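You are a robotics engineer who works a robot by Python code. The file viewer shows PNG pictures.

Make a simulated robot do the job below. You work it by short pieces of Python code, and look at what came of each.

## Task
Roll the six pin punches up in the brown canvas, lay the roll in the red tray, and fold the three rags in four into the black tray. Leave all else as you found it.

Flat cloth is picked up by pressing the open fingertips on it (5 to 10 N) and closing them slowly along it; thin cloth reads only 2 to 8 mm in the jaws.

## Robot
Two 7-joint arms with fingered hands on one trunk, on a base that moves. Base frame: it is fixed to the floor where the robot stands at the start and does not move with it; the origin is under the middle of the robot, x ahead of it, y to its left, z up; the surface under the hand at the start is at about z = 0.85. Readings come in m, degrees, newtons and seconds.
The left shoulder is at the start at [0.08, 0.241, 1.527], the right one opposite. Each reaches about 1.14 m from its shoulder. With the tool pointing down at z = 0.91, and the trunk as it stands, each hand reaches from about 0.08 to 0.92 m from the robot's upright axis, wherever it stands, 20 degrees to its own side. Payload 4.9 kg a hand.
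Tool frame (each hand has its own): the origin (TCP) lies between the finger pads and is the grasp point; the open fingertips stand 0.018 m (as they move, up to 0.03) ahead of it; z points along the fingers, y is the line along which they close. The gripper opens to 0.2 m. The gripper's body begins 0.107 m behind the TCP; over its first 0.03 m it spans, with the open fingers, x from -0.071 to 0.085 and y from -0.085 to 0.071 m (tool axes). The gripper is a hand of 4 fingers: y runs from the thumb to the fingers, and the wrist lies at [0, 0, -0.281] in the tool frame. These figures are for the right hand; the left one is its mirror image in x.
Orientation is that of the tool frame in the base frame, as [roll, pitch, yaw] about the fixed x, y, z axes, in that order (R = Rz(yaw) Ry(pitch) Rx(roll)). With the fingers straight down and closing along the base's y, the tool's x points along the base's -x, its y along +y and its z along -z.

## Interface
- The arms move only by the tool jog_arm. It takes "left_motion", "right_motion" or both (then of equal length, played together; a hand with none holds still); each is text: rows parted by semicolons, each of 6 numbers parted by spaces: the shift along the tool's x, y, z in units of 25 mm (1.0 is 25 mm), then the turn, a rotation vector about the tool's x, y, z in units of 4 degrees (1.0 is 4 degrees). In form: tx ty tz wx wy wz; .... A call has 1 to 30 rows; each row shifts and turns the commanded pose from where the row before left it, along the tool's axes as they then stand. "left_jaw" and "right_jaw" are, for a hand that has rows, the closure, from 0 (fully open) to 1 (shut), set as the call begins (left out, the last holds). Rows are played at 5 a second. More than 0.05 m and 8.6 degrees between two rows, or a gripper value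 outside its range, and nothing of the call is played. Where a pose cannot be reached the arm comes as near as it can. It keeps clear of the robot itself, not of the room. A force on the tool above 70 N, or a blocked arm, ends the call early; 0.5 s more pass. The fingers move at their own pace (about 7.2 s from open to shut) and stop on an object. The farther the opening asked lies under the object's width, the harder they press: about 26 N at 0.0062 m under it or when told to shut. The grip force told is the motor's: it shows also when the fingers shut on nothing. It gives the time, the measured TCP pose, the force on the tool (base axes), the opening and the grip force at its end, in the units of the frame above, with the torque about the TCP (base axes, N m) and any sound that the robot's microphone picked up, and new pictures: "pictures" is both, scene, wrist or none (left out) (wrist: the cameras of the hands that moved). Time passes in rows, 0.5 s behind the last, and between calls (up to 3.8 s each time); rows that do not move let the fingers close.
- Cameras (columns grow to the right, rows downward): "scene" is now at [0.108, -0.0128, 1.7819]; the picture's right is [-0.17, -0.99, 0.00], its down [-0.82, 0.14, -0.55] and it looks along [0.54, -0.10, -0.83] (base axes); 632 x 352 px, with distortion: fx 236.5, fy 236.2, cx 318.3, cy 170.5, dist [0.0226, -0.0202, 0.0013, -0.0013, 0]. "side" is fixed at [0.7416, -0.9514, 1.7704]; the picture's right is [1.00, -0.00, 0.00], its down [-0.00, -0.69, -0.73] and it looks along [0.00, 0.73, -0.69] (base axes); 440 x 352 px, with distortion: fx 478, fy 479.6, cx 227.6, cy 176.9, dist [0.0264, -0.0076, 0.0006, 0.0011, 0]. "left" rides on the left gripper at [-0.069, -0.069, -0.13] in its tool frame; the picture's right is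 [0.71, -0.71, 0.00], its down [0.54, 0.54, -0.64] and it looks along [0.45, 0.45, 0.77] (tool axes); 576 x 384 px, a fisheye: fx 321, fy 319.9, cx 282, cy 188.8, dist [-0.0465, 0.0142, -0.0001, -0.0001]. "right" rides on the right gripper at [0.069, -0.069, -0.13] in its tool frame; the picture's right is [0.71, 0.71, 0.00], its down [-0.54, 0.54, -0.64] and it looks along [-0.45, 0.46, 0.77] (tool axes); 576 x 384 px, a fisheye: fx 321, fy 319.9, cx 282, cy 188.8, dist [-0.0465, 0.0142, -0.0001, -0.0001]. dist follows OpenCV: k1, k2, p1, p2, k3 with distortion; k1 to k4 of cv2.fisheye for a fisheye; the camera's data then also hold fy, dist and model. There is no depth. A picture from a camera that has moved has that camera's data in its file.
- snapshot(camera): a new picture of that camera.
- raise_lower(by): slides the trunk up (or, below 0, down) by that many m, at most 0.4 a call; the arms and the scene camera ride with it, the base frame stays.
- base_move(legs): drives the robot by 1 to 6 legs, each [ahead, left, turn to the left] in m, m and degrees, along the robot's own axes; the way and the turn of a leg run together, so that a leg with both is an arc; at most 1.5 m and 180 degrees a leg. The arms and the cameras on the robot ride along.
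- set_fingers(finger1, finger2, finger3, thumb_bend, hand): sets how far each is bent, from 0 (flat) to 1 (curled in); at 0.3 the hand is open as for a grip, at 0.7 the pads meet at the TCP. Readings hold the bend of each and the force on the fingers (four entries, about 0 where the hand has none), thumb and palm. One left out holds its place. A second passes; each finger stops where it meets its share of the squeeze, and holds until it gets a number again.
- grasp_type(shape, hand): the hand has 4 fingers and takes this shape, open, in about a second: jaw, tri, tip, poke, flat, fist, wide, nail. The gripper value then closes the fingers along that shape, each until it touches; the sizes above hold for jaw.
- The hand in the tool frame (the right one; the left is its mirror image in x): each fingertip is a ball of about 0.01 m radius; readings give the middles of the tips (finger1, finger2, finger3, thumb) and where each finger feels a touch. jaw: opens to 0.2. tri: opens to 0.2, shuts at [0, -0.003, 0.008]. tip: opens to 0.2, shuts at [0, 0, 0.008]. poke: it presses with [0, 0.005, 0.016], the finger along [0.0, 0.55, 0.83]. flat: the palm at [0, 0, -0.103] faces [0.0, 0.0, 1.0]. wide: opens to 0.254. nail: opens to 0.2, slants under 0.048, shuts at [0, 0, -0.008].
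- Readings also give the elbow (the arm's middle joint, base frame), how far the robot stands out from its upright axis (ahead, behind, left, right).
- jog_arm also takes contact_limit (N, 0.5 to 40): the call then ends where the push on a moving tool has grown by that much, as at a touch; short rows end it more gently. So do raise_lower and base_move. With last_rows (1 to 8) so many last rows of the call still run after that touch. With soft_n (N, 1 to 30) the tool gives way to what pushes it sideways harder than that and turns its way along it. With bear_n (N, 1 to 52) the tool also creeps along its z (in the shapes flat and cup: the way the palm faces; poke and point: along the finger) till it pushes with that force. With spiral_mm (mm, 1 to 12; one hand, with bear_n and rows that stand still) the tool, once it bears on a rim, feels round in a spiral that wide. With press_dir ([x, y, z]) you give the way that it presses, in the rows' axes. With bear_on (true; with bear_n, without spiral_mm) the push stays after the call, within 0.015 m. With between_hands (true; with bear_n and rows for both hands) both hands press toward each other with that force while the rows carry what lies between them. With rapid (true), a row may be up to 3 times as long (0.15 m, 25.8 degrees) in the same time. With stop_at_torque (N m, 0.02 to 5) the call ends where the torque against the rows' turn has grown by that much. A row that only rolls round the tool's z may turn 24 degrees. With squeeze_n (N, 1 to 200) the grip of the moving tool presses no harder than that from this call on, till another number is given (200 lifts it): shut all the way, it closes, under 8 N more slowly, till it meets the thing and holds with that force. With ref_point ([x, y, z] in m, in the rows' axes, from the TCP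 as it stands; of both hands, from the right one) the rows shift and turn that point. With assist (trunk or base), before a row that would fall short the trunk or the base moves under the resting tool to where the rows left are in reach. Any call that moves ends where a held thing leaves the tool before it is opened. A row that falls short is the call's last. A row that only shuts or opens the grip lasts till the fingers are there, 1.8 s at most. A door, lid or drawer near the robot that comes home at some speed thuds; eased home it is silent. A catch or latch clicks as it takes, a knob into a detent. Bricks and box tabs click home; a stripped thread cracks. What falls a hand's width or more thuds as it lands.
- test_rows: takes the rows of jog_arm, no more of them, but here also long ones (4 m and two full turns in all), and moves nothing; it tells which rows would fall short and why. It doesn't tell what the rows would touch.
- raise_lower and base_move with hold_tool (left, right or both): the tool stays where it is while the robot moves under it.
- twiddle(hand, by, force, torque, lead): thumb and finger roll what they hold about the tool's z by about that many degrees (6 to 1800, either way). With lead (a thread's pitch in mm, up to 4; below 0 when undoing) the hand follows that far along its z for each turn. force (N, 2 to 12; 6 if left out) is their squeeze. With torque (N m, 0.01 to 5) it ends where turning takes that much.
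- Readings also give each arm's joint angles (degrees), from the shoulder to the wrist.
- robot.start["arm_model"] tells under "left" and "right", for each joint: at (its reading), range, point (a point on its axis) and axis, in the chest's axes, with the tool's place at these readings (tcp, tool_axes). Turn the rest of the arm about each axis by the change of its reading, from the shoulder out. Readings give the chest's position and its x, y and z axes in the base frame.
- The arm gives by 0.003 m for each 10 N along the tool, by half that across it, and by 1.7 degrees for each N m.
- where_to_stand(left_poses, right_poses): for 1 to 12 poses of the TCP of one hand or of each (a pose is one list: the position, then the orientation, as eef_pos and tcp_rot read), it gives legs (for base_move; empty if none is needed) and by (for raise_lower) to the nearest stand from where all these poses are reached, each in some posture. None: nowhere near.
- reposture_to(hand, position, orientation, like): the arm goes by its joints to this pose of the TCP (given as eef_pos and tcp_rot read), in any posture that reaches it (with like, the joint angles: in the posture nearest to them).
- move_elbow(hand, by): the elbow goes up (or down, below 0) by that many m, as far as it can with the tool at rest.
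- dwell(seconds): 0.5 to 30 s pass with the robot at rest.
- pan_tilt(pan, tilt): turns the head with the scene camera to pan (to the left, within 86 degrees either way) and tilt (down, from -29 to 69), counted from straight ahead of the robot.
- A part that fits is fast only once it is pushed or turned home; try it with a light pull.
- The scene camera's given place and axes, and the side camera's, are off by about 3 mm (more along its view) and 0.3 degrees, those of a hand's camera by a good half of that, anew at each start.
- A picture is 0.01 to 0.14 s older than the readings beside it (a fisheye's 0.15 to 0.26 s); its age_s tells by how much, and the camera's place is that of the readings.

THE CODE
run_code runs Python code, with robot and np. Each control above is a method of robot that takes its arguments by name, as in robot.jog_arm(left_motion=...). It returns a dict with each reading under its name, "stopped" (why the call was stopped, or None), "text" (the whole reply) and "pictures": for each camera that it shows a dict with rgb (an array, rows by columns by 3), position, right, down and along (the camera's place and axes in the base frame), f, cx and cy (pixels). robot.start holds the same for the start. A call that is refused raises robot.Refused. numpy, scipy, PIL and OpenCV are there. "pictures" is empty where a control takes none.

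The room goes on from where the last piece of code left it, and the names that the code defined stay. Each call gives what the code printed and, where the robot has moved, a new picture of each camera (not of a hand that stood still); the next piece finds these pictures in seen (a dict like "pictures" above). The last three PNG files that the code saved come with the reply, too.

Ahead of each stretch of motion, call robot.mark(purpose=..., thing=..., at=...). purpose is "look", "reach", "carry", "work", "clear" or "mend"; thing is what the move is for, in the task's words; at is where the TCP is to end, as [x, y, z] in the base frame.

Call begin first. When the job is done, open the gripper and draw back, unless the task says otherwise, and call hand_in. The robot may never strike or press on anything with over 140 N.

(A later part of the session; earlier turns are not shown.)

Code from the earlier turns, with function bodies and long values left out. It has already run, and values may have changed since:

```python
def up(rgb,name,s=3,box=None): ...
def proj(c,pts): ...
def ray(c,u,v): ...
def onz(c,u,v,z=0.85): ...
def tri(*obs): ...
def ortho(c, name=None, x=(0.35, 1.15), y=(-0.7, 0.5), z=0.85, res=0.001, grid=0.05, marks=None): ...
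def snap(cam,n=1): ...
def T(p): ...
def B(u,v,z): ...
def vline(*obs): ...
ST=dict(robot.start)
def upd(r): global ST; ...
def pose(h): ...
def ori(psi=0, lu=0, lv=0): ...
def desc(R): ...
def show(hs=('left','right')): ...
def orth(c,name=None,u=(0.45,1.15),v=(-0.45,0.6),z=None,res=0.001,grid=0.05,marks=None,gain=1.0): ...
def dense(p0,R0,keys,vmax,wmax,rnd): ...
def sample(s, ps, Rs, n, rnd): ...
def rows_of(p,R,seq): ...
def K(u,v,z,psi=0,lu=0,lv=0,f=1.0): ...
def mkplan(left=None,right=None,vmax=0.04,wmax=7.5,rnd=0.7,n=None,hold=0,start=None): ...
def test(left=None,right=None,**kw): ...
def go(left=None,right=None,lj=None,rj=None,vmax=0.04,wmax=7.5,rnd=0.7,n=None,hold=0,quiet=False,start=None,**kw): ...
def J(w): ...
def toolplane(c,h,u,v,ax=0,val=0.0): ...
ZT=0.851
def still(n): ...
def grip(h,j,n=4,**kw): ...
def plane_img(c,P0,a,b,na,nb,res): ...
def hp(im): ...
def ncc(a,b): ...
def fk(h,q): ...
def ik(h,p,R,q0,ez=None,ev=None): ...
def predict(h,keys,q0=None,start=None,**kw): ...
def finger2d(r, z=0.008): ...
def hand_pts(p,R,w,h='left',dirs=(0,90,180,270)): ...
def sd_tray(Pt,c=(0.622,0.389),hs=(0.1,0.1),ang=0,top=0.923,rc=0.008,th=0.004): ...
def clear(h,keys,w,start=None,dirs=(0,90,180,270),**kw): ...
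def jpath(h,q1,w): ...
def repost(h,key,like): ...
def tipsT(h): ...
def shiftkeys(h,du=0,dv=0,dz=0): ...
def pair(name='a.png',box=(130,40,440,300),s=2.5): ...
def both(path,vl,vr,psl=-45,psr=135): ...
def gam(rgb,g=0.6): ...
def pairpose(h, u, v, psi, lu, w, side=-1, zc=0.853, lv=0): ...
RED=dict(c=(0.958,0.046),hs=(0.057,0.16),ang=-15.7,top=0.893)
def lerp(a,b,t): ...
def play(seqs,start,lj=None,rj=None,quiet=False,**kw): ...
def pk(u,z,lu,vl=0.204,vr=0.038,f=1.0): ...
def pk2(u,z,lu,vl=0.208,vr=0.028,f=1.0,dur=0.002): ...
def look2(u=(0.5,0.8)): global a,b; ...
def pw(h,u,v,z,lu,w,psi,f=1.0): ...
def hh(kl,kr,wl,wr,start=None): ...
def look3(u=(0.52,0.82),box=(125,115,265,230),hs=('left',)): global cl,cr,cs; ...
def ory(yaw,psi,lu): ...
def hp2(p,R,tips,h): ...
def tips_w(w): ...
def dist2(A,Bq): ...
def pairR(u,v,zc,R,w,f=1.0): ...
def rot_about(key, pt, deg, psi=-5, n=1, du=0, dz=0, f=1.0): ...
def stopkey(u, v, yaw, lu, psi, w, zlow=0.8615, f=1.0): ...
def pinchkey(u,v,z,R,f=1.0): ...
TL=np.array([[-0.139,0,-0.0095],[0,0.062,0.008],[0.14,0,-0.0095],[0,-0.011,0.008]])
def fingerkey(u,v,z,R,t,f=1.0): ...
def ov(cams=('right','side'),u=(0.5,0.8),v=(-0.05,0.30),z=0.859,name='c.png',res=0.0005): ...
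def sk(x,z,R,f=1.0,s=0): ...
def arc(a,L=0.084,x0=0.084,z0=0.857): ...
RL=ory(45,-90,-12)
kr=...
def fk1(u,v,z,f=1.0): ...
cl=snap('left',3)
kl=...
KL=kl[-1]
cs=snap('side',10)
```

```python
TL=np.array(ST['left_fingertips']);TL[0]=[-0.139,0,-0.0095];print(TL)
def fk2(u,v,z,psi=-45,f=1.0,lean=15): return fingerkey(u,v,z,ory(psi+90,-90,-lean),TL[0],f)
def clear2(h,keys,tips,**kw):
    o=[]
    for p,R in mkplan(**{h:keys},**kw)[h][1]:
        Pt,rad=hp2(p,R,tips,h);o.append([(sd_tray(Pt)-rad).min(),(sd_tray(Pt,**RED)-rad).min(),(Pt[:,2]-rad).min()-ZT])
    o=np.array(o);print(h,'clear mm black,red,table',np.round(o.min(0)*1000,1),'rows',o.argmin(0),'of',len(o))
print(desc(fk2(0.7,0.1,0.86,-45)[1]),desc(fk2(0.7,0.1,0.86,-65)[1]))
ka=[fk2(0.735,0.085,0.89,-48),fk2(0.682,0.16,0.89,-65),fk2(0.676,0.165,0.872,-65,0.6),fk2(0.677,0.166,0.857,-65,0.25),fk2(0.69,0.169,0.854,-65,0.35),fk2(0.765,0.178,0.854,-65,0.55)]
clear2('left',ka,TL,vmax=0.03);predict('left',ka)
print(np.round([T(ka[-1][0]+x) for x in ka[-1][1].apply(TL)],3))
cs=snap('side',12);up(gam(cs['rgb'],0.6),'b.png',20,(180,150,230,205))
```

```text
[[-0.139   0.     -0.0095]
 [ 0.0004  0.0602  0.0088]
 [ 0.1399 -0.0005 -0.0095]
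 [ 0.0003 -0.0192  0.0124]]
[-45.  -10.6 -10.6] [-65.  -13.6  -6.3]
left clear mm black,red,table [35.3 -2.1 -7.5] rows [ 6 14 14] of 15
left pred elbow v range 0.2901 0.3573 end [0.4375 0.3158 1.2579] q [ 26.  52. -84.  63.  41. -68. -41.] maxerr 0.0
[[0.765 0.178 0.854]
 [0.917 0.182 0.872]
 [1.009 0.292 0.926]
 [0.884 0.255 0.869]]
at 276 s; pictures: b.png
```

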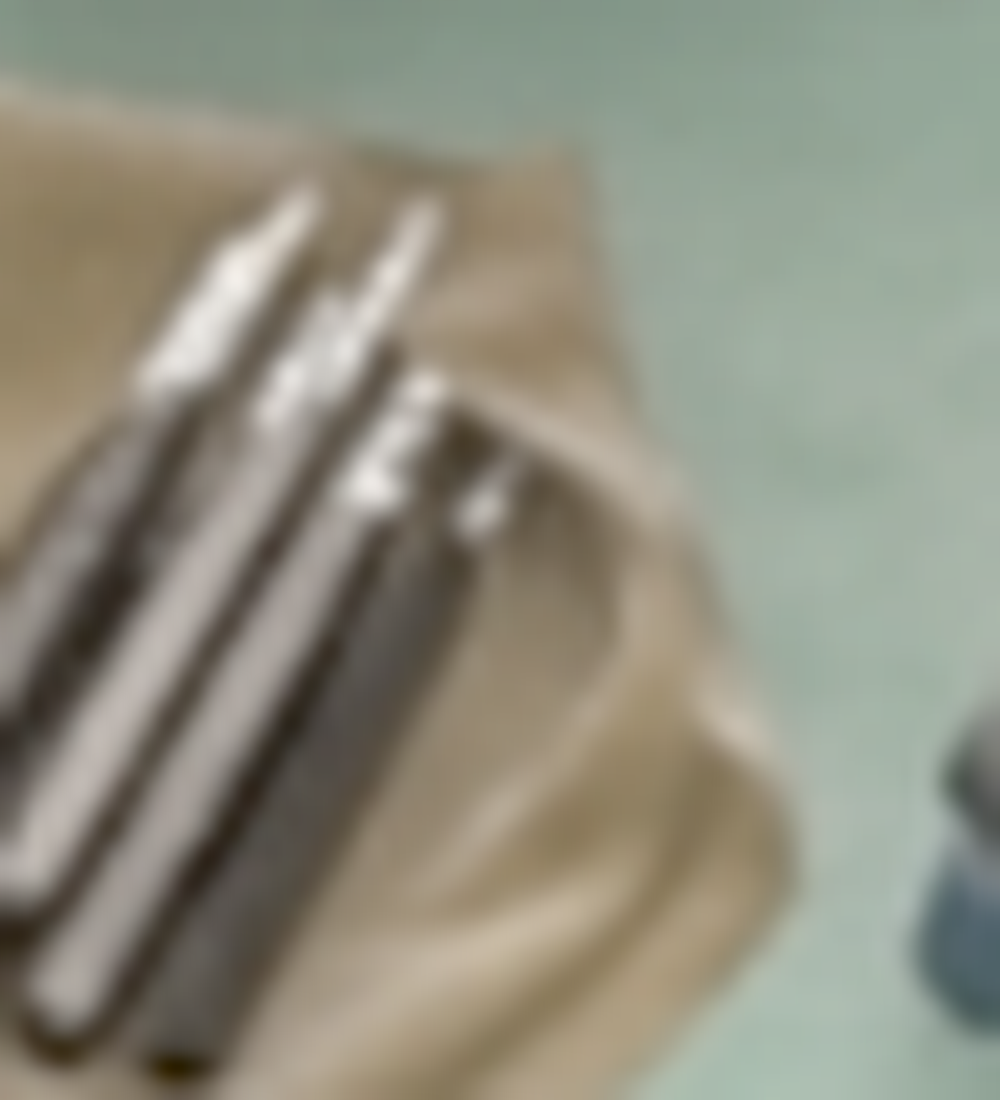

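```python
ka=[fk2(0.745,0.067,0.876),fk2(0.692,0.076,0.878),fk2(0.686,0.077,0.866,f=0.5),fk2(0.687,0.077,0.8535,f=0.3),fk2(0.752,0.066,0.8535,f=0.5)]
clear2('left',ka,TL,vmax=0.025)
robot.mark(purpose='work',thing='brown canvas',at=[float(x) for x in ka[-1][0]])
r=go(left=ka,start={'left':KL[:2]},vmax=0.025,rnd=0.4);print(np.round(tipsT('left'),4))
KL=ka[-1]
cs=snap('side',10);up(gam(cs['rgb'],0.6),'b.png',10,(145,135,255,226))
cc=ov(('side',),u=(0.52,0.8),z=0.854)
```

```text
left clear mm black,red,table [67.8 -1.5 -8. ] rows [ 5 12  9] of 13
t 279.4 stopped None
left uvz [0.8475 0.1627 0.882 ] psi,lu,lv [-45.4  -9.4 -10.1] F [-5.7, -1.4, 4.0] w 0.128 grip 0.2 ff [0.4, 0.0, 0.1, 0.1, 0.0, 0.0] 
    elbow [0.4277 0.2861 1.226 ] q [23.7, 46.5, -80.9, 72.5, 32.3, -81.2, -14.3]
    err left [-0.0012 -0.      0.0017] 1.38 rows 13
    ["left joints allow a turn about the tool's z of: [180.0, -160.0]", 'stops so far: 1']
[[0.7426 0.072  0.8595]
 [0.8915 0.1216 0.8729]
 [0.9425 0.2566 0.9246]
 [0.8362 0.1787 0.8702]]
at 281 s; pictures: scene, left, side, b.png, c.png
```

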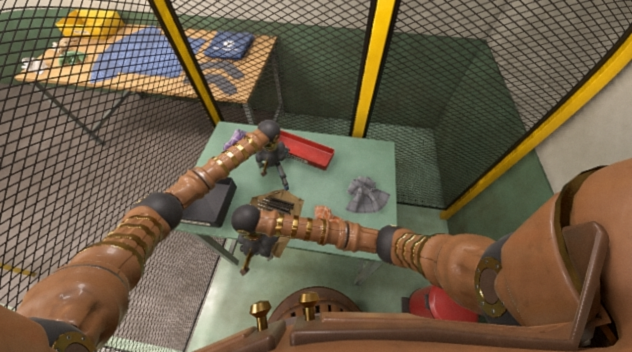

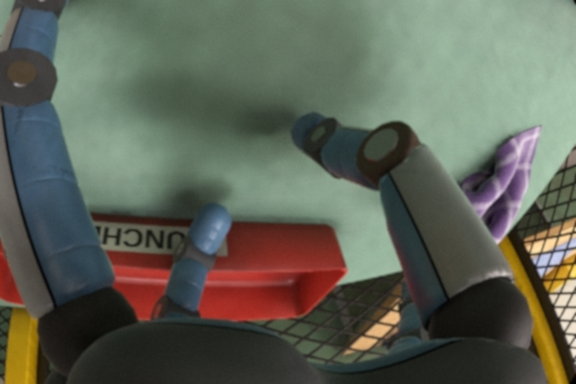

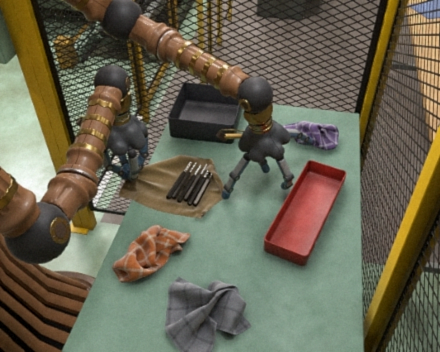

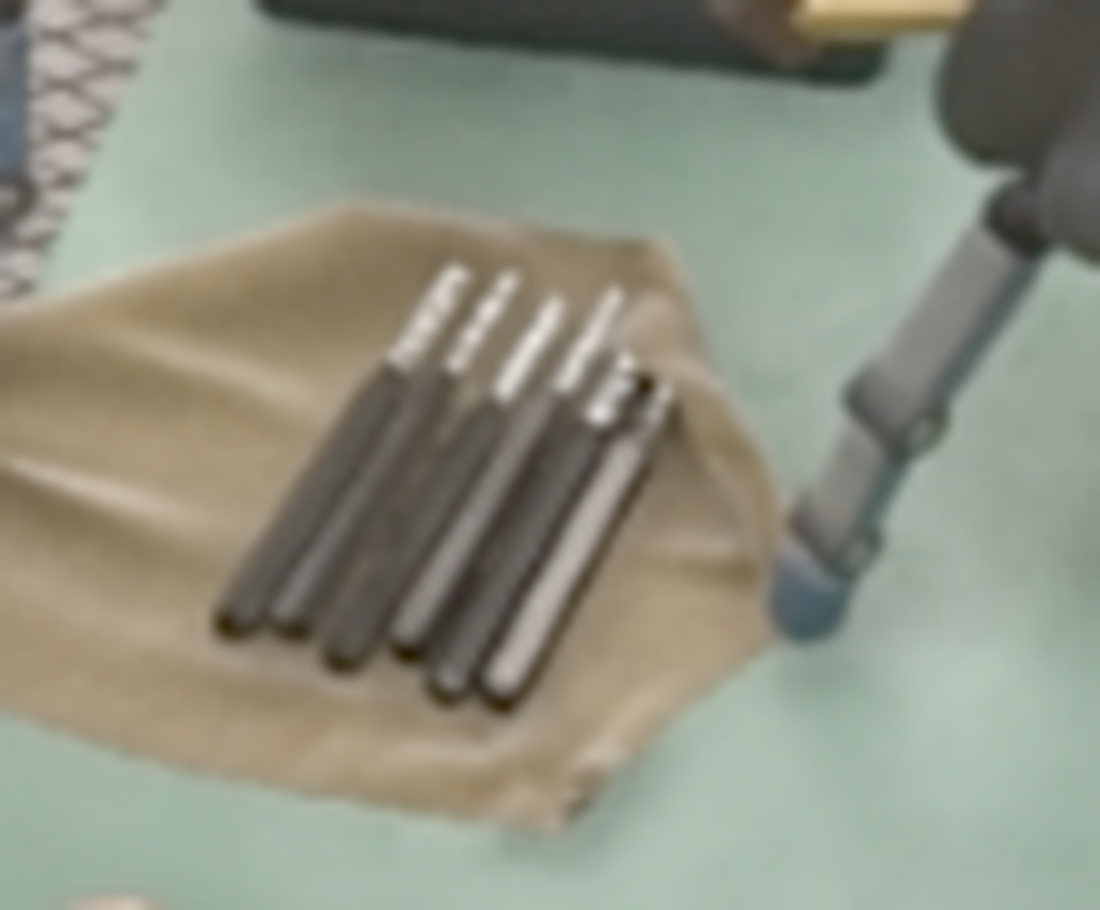

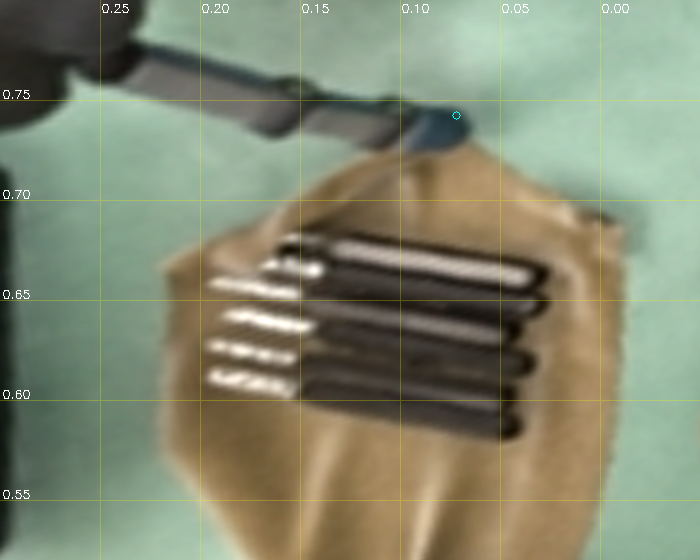

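```python
an=np.radians(-4.5);nU,nV=np.cos(an),np.sin(an);P0=(0.47,0.088)
kr=[sk(0.008,0.89,ory(-4,45,0)),sk(0.025,0.923,ory(0,45,-5)),sk(0.075,0.973,ory(6,45,-14)),sk(0.133,1.012,ory(14,45,-22),0.7),sk(0.186,1.042,ory(22,45,-28),0.6)]
kr2=[sk(0.25,1.047,ory(28,45,-33),s=-0.005),sk(0.315,1.034,ory(32,45,-36),s=-0.01)]
for psi,lean in [(-45,12),(-30,12),(-20,12),(-10,12)]:
    kS=fk2(0.743,0.072,0.8565,psi,1,lean);AS=hp2(kS[0],kS[1],TL,'left')
    seq=mkplan(None,kr+kr2,vmax=0.03)['right'][1]
    d=[round(1000*dist2(AS,hp2(p,R,tips_w(0.002),'right'))) for p,R in seq]
    print(psi,d[-10:],'red',round((sd_tray(AS[0],**RED)-AS[1]).min(),3),'black',round((sd_tray(AS[0])-AS[1]).min(),3),'cam',np.round(AS[0][-5],3))
q=predict('right',kr+kr2);kS=fk2(0.743,0.072,0.8565,-20,1,12);ql=predict('left',[kS])
print([np.round(T(x),3) for x in fk('right',q)[2][3:]]);print([np.round(T(x),3) for x in fk('left',ql)[2][3:]])
test(left=[kS],right=kr+kr2)
```

```text
-45 [103, 95, 86, 78, 70, 62, 40, 19, 4, -1] red 0.008 black 0.096 cam [0.724 0.151 0.994]
-30 [83, 75, 67, 61, 56, 49, 29, 12, 3, 1] red 0.033 black 0.069 cam [0.704 0.143 0.994]
-20 [70, 61, 54, 49, 46, 39, 21, 8, 3, 4] red 0.054 black 0.062 cam [0.693 0.135 0.994]
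-10 [58, 48, 41, 38, 37, 28, 13, 4, 4, 7] red 0.077 black 0.055 cam [0.682 0.126 0.994]
right pred elbow v range -0.4509 -0.3204 end [ 0.637  -0.4509  1.2442] q [  40.   51. -101.  115.   19.  -80.   18.] maxerr 0.0
left pred elbow v range 0.2846 0.2931 end [0.3849 0.2931 1.1975] q [ 30.  41. -78.  77.  28. -89.   5.] maxerr 0.0
[array([ 0.637, -0.451,  1.244]), array([ 0.659, -0.315,  1.234]), array([ 0.639, -0.037,  1.268]), array([ 0.674, -0.015,  1.211])]
[array([0.385, 0.293, 1.198]), array([0.515, 0.263, 1.161]), array([0.77 , 0.147, 1.151]), array([0.775, 0.16 , 1.082])]
14 rows: every row is in reach
left fingertips at the last pose, as now bent (base frame): [[0.736, -0.061, 0.853], [0.867, 0.028, 0.867], [0.88, 0.172, 0.914], [0.8, 0.068, 0.861]]
right fingertips at the last pose, as now bent (base frame): [[0.77, -0.082, 1.029], [0.782, -0.08, 1.038], [0.788, -0.092, 1.038], [0.776, -0.097, 1.028]]
at 281 s; pictures: scene, side
```

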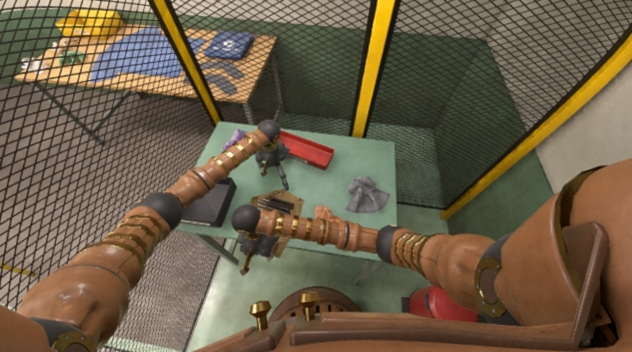

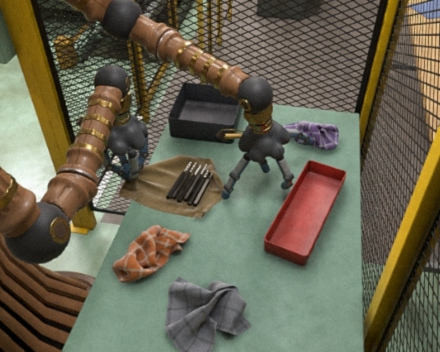

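```python
for psi,lean in [(-35,11),(-20,11)]:
  kS=fk2(0.743,0.072,0.8565,psi,1,lean);AS=hp2(kS[0],kS[1],TL,'left')
  for yaw,ps,lu in [(45,20,-40),(60,0,-42),(60,45,-42),(75,-15,-42),(45,20,-48),(60,0,-50)]:
    out=[]
    for x,z,s in [(0.25,1.047,-0.005),(0.285,1.042,-0.008),(0.315,1.034,-0.01),(0.315,1.034,-0.02)]:
        k=sk(x,z,ory(yaw,ps,lu),s=s);out.append(round(1000*dist2(AS,hp2(k[0],k[1],tips_w(0.002),'right'))))
    print(psi,yaw,ps,lu,out)
```

```text
-35 45 20 -40 [40, 22, 15, 24]
-35 60 0 -42 [39, 26, 25, 35]
-35 60 45 -42 [52, 43, 30, 39]
-35 75 -15 -42 [35, 26, 29, 39]
-35 45 20 -48 [50, 32, 24, 34]
-35 60 0 -50 [49, 36, 35, 45]
-20 45 20 -40 [33, 22, 23, 33]
-20 60 0 -42 [35, 30, 37, 46]
-20 60 45 -42 [53, 40, 31, 41]
-20 75 -15 -42 [34, 33, 43, 53]
-20 45 20 -48 [43, 31, 31, 41]
-20 60 0 -50 [46, 40, 45, 54]
at 281 s; pictures: none, as the robot has not moved
```

```python
kS=fk2(0.743,0.072,0.8562,-32,1,11)
kr1=[sk(0.012,0.89,ory(-4,45,0)),sk(0.027,0.922,ory(0,45,-5))]
kr=[sk(0.075,0.973,ory(10,40,-14)),sk(0.133,1.012,ory(24,30,-23),0.7),sk(0.186,1.041,ory(36,20,-31),0.6)]
robot.mark(purpose='work',thing='pin punches',at=[float(x) for x in kr[-1][0]])
r=go(left=[kS],right=kr1,start={'left':KL[:2]},vmax=0.025,rnd=0.4,quiet=True);KL=kS
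if not r['stopped']: r=go(right=kr,vmax=0.025,rnd=0.5)
show(('left',));print(np.round(tipsT('left'),4))
cs=snap('side',10);up(gam(cs['rgb'],0.6),'b.png',10,(145,115,255,226))
cc=ov(('right','side'),u=(0.55,0.8),z=0.858)
```

```text
t 285.2 stopped None
right uvz [0.6526 0.0708 1.0475] psi,lu,lv [ 55.8 -25.2 -18. ] F [-0.6, 0.3, -3.2] w 0.0026 grip 25.9 ff [0.0, 0.1, 0.0, 0.0, 0.0, 0.0] 
    elbow [ 0.5779 -0.4113  1.177 ] q [36.8, 38.9, -100.0, 124.1, 13.0, -95.4, 38.5]
    err right [ 0.0005 -0.0002 -0.0004] 0.29 rows 12
    ["right joints allow a turn about the tool's z of: [170.0, -290.0]", 'stops so far: 1']
t 285.2 stopped None
left uvz [0.8163 0.1889 0.8741] psi,lu,lv [-31.8  -5.1  -9.1] F [0.3, -1.4, 3.3] w 0.128 grip 0.1 ff [0.9, 0.0, 0.0, 0.0, 0.2, 0.1] 
    elbow [0.4059 0.2943 1.213 ] q [27.5, 44.0, -79.1, 74.0, 32.5, -85.2, -5.3]
[[0.7345 0.0748 0.8594]
 [0.8685 0.159  0.865 ]
 [0.8875 0.3046 0.9087]
 [0.8012 0.2012 0.8621]]
at 286 s; pictures: scene, right, left, side, b.png, c.png
```

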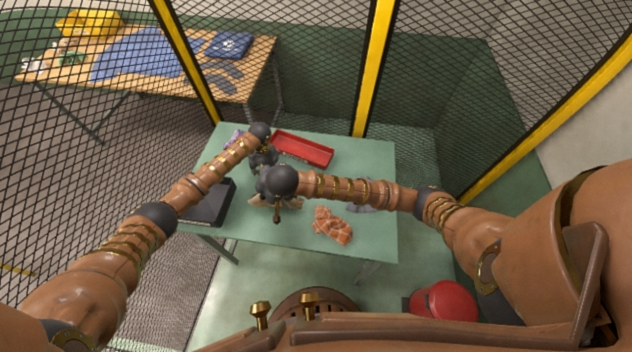

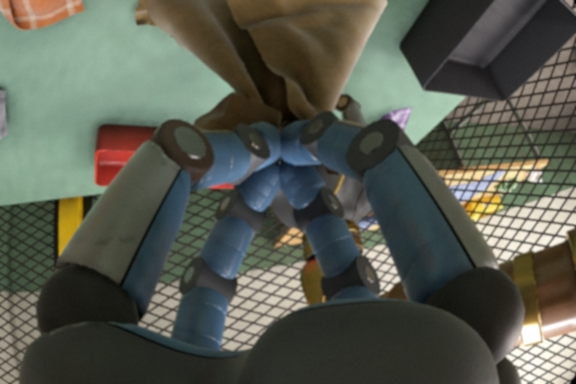

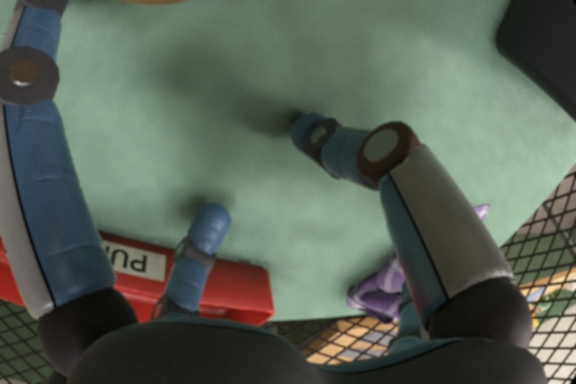

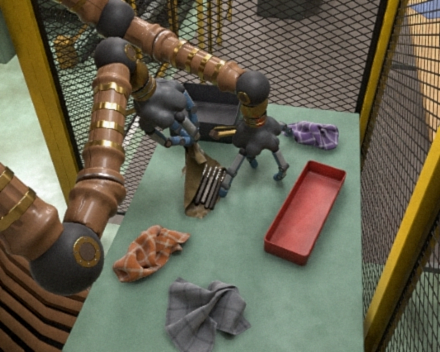

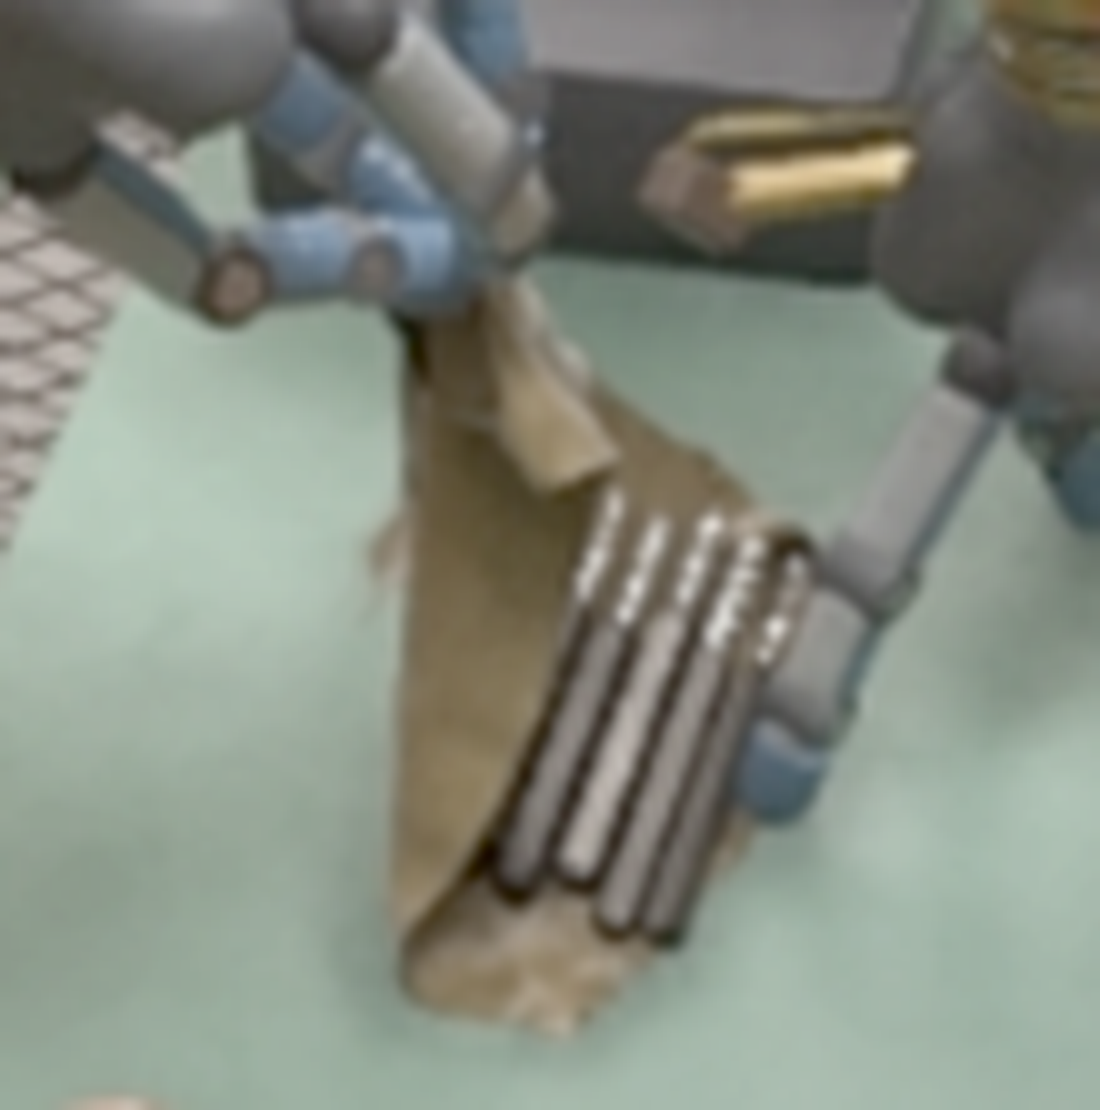

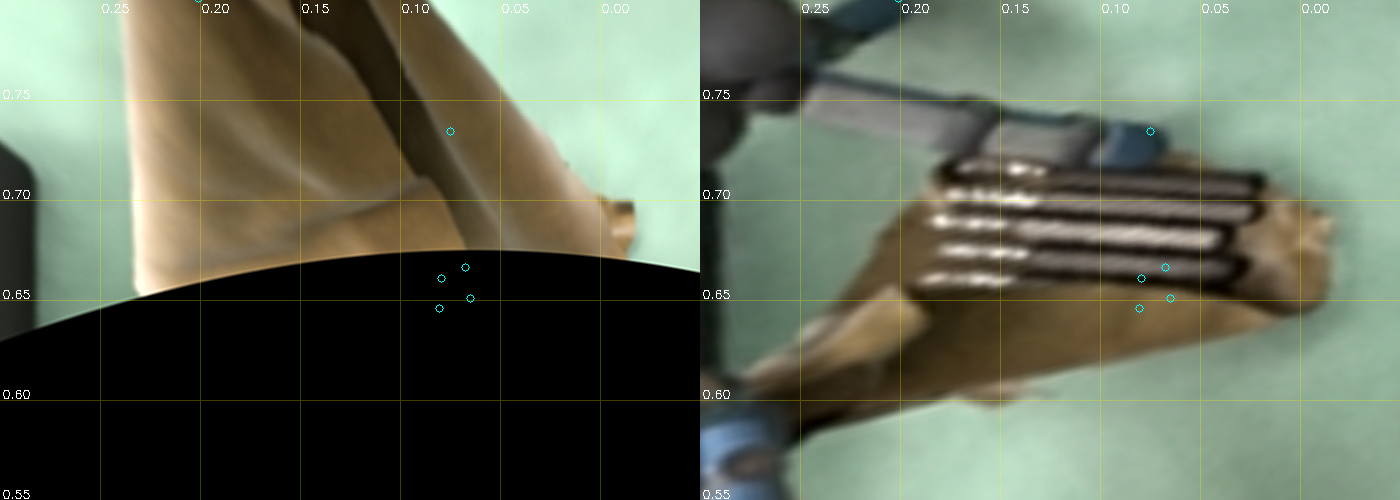

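```python
kr2=[sk(0.245,1.045,ory(46,12,-38),s=-0.004),sk(0.305,1.034,ory(55,5,-44),s=-0.008)]
AS=hp2(*pose('left'),np.array(ST['left_fingertips']),'left')
print([round(1000*dist2(AS,hp2(p,R,tips_w(0.002),'right'))) for p,R in mkplan(None,kr2,vmax=0.012)['right'][1]])
robot.mark(purpose='work',thing='pin punches',at=[float(x) for x in kr2[-1][0]])
r=go(right=kr2,vmax=0.012,rnd=0.5)
show(('left',));print(np.round(tipsT('left'),4))
cs=snap('side',10);up(gam(cs['rgb'],0.6),'b.png',10,(155,115,265,226))
sc=snap('scene',6);up(gam(sc['rgb'],0.7),'a.png',8,(220,140,340,240))
```

```text
[62, 60, 58, 54, 46, 40, 35, 31, 29, 28, 28, 28]
t 289.7 stopped None
right uvz [0.7695 0.052  1.0401] psi,lu,lv [ 59.8 -25.1 -35.9] F [-0.5, -0.3, -1.4] w 0.0026 grip 25.6 ff [0.1, 0.1, 0.1, 0.1, 0.0, 0.0] 
    elbow [ 0.5719 -0.513   1.202 ] q [55.1, 44.4, -104.8, 117.8, 21.8, -61.4, 26.5]
    err right [-0.0007  0.0005  0.0003] 0.28 rows 12
    ["right joints allow a turn about the tool's z of: [190.0, -290.0]", 'stops so far: 1']
t 289.7 stopped None
left uvz [0.8167 0.1884 0.8743] psi,lu,lv [-31.6  -5.   -9.1] F [1.2, -1.9, 3.3] w 0.1277 grip 0.8 ff [2.1, 0.0, 0.0, 0.1, 0.0, 0.1] 
    elbow [0.4059 0.2943 1.213 ] q [27.4, 44.0, -79.0, 74.0, 32.6, -85.2, -5.1]
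[[0.7336 0.0751 0.8591]
 [0.869  0.1586 0.8652]
 [0.8875 0.3043 0.9089]
 [0.8015 0.2006 0.8623]]
at 290 s; pictures: scene, right, side, b.png, a.png
```

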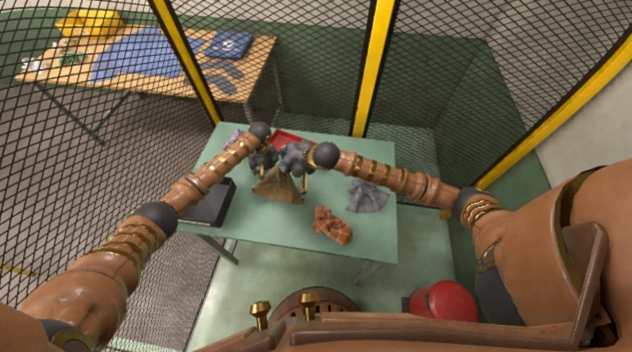

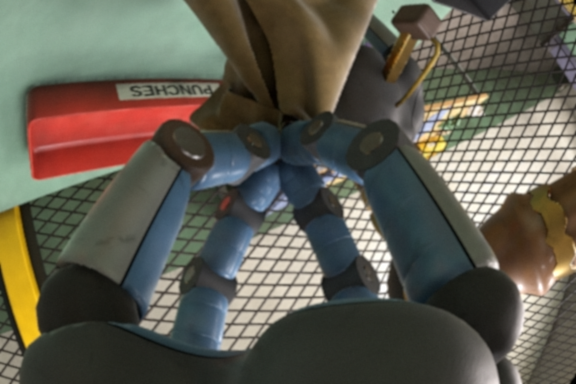

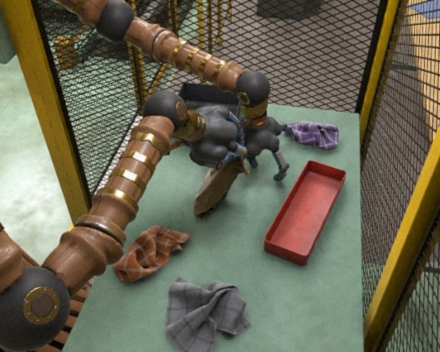

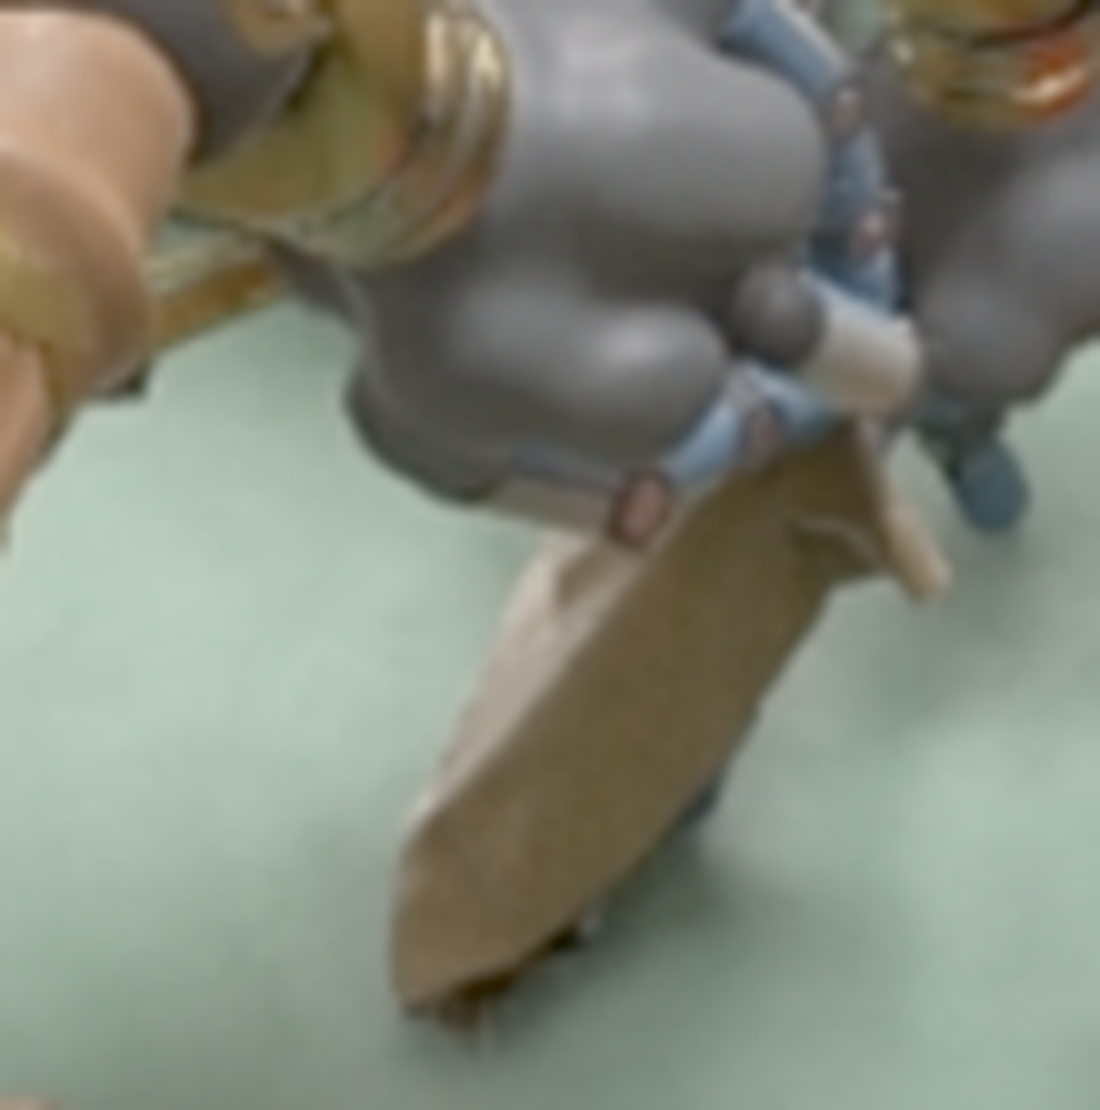

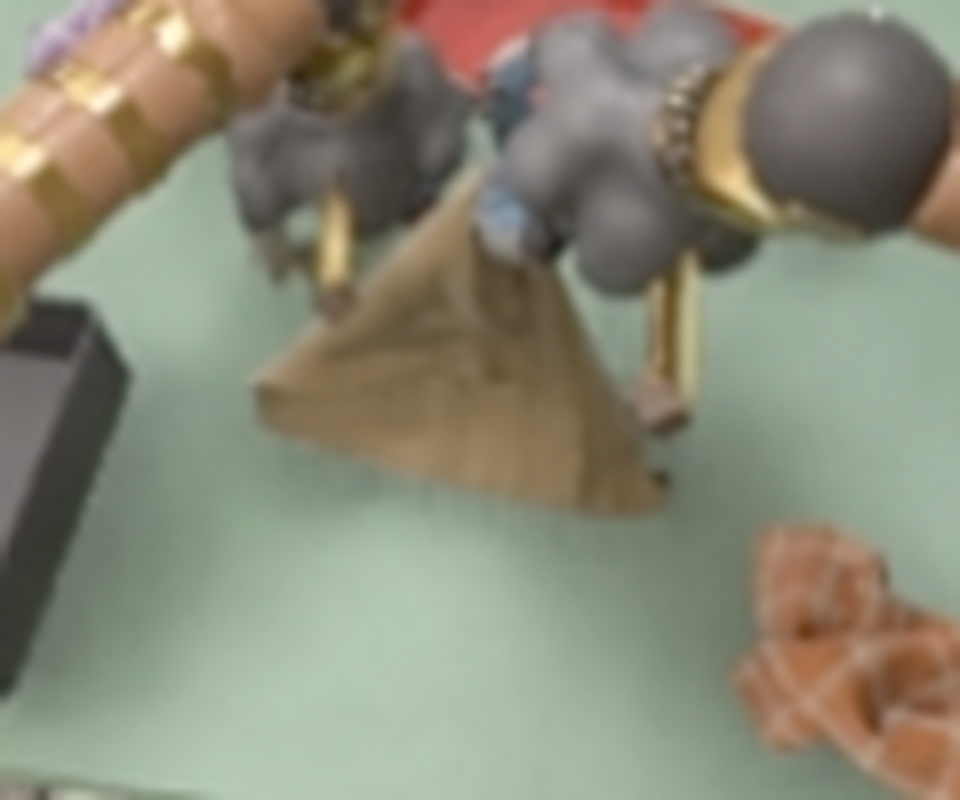

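```python
cc=ov(('scene','side'),u=(0.6,0.82),z=0.862)
```

```text
at 290 s; pictures: c.png
```

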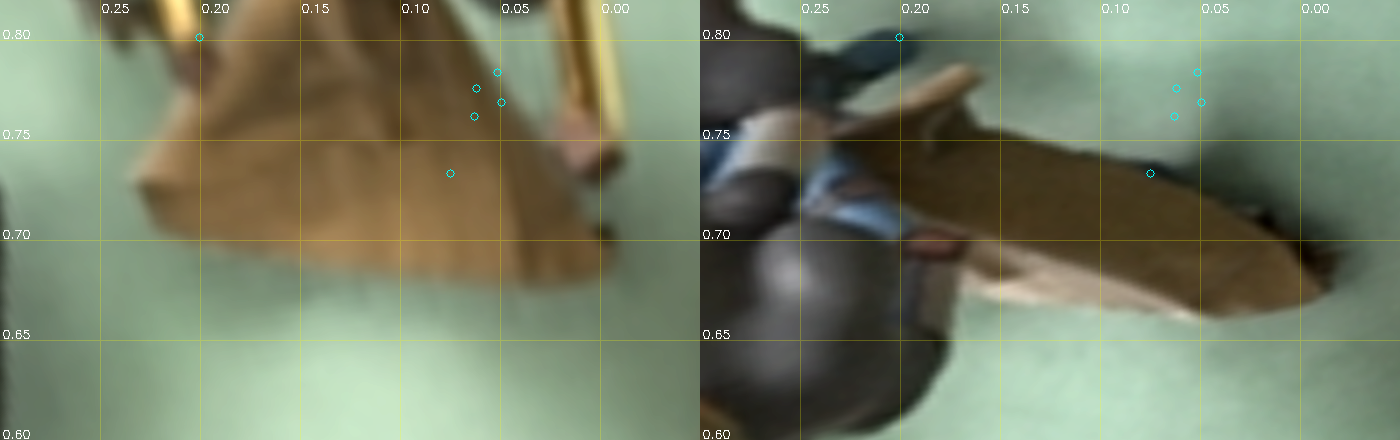

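```python
k1=sk(0.318,1.033,ory(55,5,-44),s=-0.008)
robot.mark(purpose='work',thing='brown canvas',at=[float(x) for x in k1[0]])
r=go(right=[k1],vmax=0.006,rnd=0.4);show(('left',))
k2=sk(0.316,1.018,ory(57,3,-44),s=-0.008)
r=go(right=[k2],start={'right':k1[:2]},vmax=0.008,rnd=0.3,quiet=True)
kl=[fk2(0.747,0.083,0.866,-32,0.5,10),fk2(0.78,0.14,0.885,-32,1,8),fk2(0.785,0.19,0.93,-38,1,5)]
TLn=np.array(ST['left_fingertips']);clear2('left',kl,TLn,start={'left':KL[:2]})
AR=hp2(*pose('right'),tips_w(0.002),'right');print([round(1000*dist2(AR,hp2(p,R,TLn,'left'))) for p,R in mkplan(kl,None)['left'][1]]);predict('left',kl)
cs=snap('side',10);up(gam(cs['rgb'],0.6),'b.png',10,(155,115,265,226))
cc=ov(('scene','side'),u=(0.6,0.82),z=0.862)
```

```text
t 291.0 stopped None
right uvz [0.7837 0.0503 1.0388] psi,lu,lv [ 59.9 -25.3 -36. ] F [-1.7, 0.3, -2.5] w 0.0026 grip 26.8 ff [0.0, 0.1, 0.0, 0.0, 0.0, 0.0] 
    elbow [ 0.5762 -0.5133  1.206 ] q [54.7, 45.0, -103.9, 116.3, 22.9, -60.1, 25.5]
    err right [ 0.0005 -0.0002  0.    ] 0.11 rows 4
    ["right joints allow a turn about the tool's z of: [190.0, -290.0]", 'stops so far: 1']
t 291.0 stopped None
left uvz [0.8167 0.1883 0.8742] psi,lu,lv [-31.5  -5.   -9.1] F [1.3, -1.9, 3.4] w 0.128 grip 1.8 ff [2.9, 0.0, 0.0, 0.1, 0.0, 0.0] 
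    elbow [0.4059 0.2943 1.213 ] q [27.4, 44.0, -79.0, 74.0, 32.5, -85.2, -5.0]
left clear mm black,red,table [58.8 18.3 -0.5] rows [2 2 0] of 6
[36, 59, 88, 115, 125, 131]
left pred elbow v range 0.2946 0.3243 end [0.4481 0.3243 1.2766] q [ 26.  54. -72.  58.  46. -82. -27.] maxerr 0.0
at 293 s; pictures: scene, right, side, b.png, c.png
```

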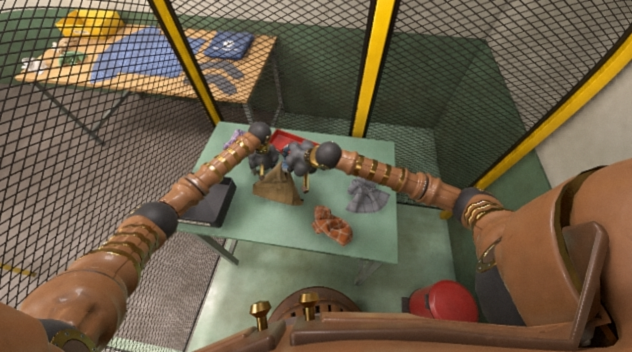

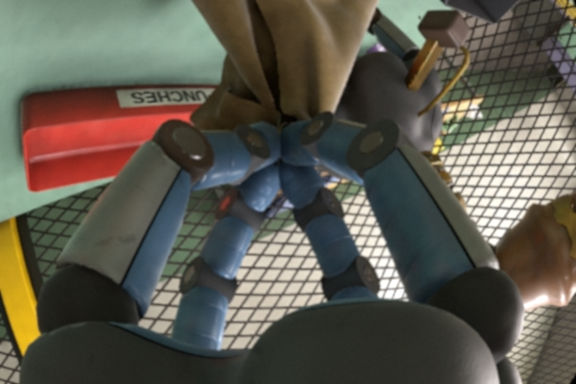

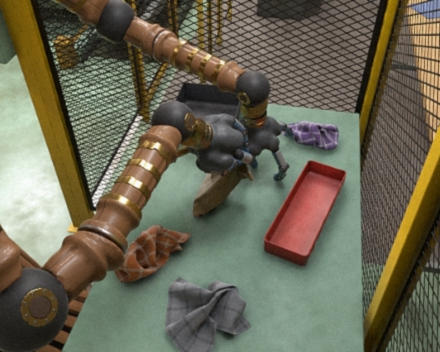

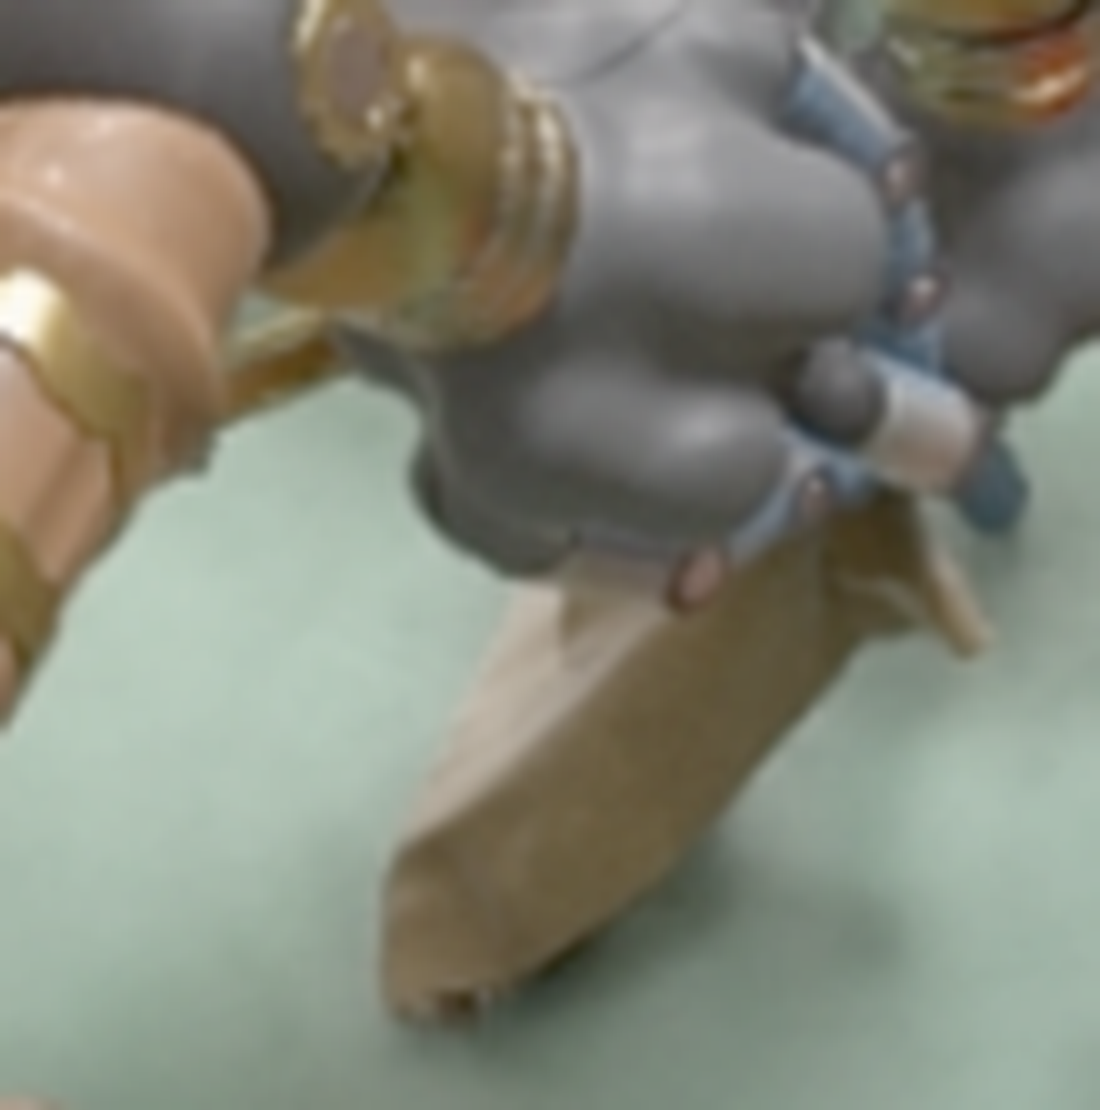

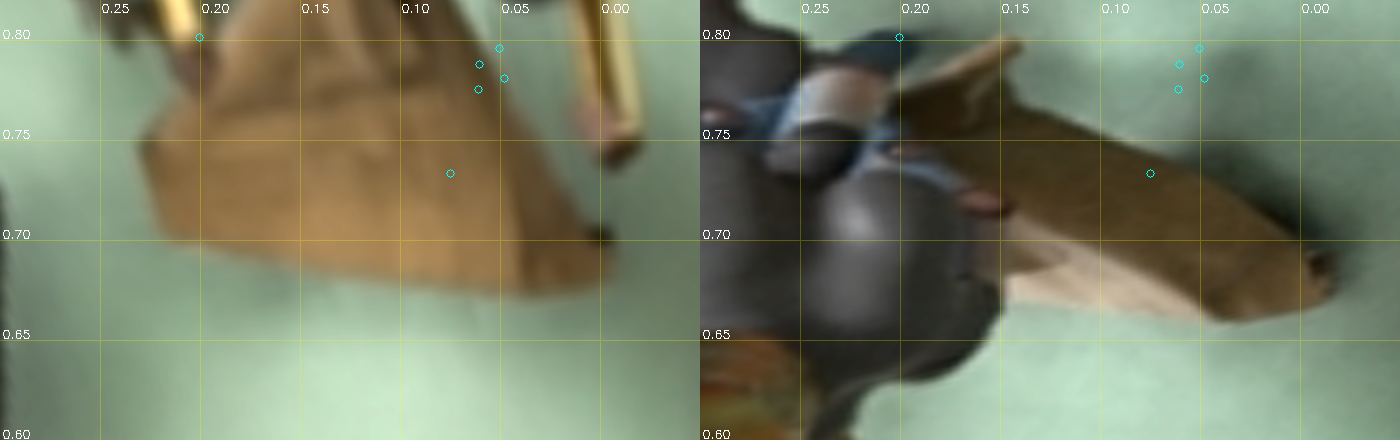

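```python
robot.mark(purpose='clear',thing='brown canvas',at=[float(x) for x in kl[-1][0]])
r=go(left=kl,start={'left':KL[:2]},vmax=0.03,rnd=0.5,quiet=True)
kr=[sk(0.342,0.985,ory(65,-5,-40),s=-0.005),sk(0.363,0.93,ory(73,-13,-36),s=0.0,f=0.8),sk(0.364,0.876,ory(78,-18,-33),s=0.003,f=0.6)]
kl2=[K(0.83,0.27,0.965,-42,0,0)]
clear('right',kr,0.002);predict('right',kr);predict('left',kl2)
pl=mkplan(kl2,kr,vmax=0.025);TLn=np.array(ST['left_fingertips'])
print([round(1000*dist2(hp2(*a,TLn,'left'),hp2(*b,tips_w(0.002),'right'))) for a,b in zip(pl['left'][1],pl['right'][1])])
robot.mark(purpose='work',thing='brown canvas',at=[float(x) for x in kr[-1][0]])
if not r['stopped']: r=go(left=kl2,right=kr,lj=J(0.03),vmax=0.025,rnd=0.5)
cs=snap('side',10);up(gam(cs['rgb'],0.6),'b.png',8,(165,115,305,240))
cc=ov(('scene','side'),u=(0.6,0.92),z=0.86)
cl=snap('left',3);cr=snap('right',3);up(np.hstack([gam(cl['rgb'],0.8),gam(cr['rgb'],0.8)]),'a.png',1.4)
```

```text
right clearance mm black,red,table,lfence,bfence [223.5   7.    8.8 475.9 238.6] at rows [6 6 6 6 6]
right pred elbow v range -0.5121 -0.4506 end [ 0.6245 -0.4506  1.2287] q [  41.   48. -100.   83.   56.  -46.    5.] maxerr 0.0
left pred elbow v range 0.3283 0.3453 end [0.4226 0.3453 1.2678] q [ 31.  53. -73.  70.  49. -91. -27.] maxerr 0.0
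[125, 119, 115, 112, 108, 104, 102, 102, 105, 107]
t 297.2 stopped None
left uvz [0.8297 0.2704 0.9651] psi,lu,lv [-42.2  -0.1  -0.2] F [0.2, -2.0, 1.8] w 0.033 grip 0.2 ff [0.0, 0.1, 0.0, 0.0, 0.0, 0.0] 
    elbow [0.4167 0.3471 1.264 ] q [31.9, 52.0, -72.7, 72.1, 48.4, -91.7, -26.8]
right uvz [0.8315 0.0588 0.8823] psi,lu,lv [ 60.   -6.4 -32.6] F [1.7, 0.1, 0.2] w 0.0026 grip 26.3 ff [0.1, 0.0, 0.1, 0.0, 0.0, 0.0] 
    elbow [ 0.6277 -0.4561  1.232 ] q [41.4, 49.4, -100.9, 84.3, 56.6, -45.2, 6.0]
    err left [-0.0003  0.0004  0.0001] 0.3 rows 10
    err right [-0.0007  0.0006 -0.0004] 0.54 rows 10
    ["left joints allow a turn about the tool's z of: [150.0, -220.0]", "right joints allow a turn about the tool's z of: [190.0, -280.0]", 'stops so far: 1']
at 302 s; pictures: scene, right, left, side, b.png, c.png, a.png
```

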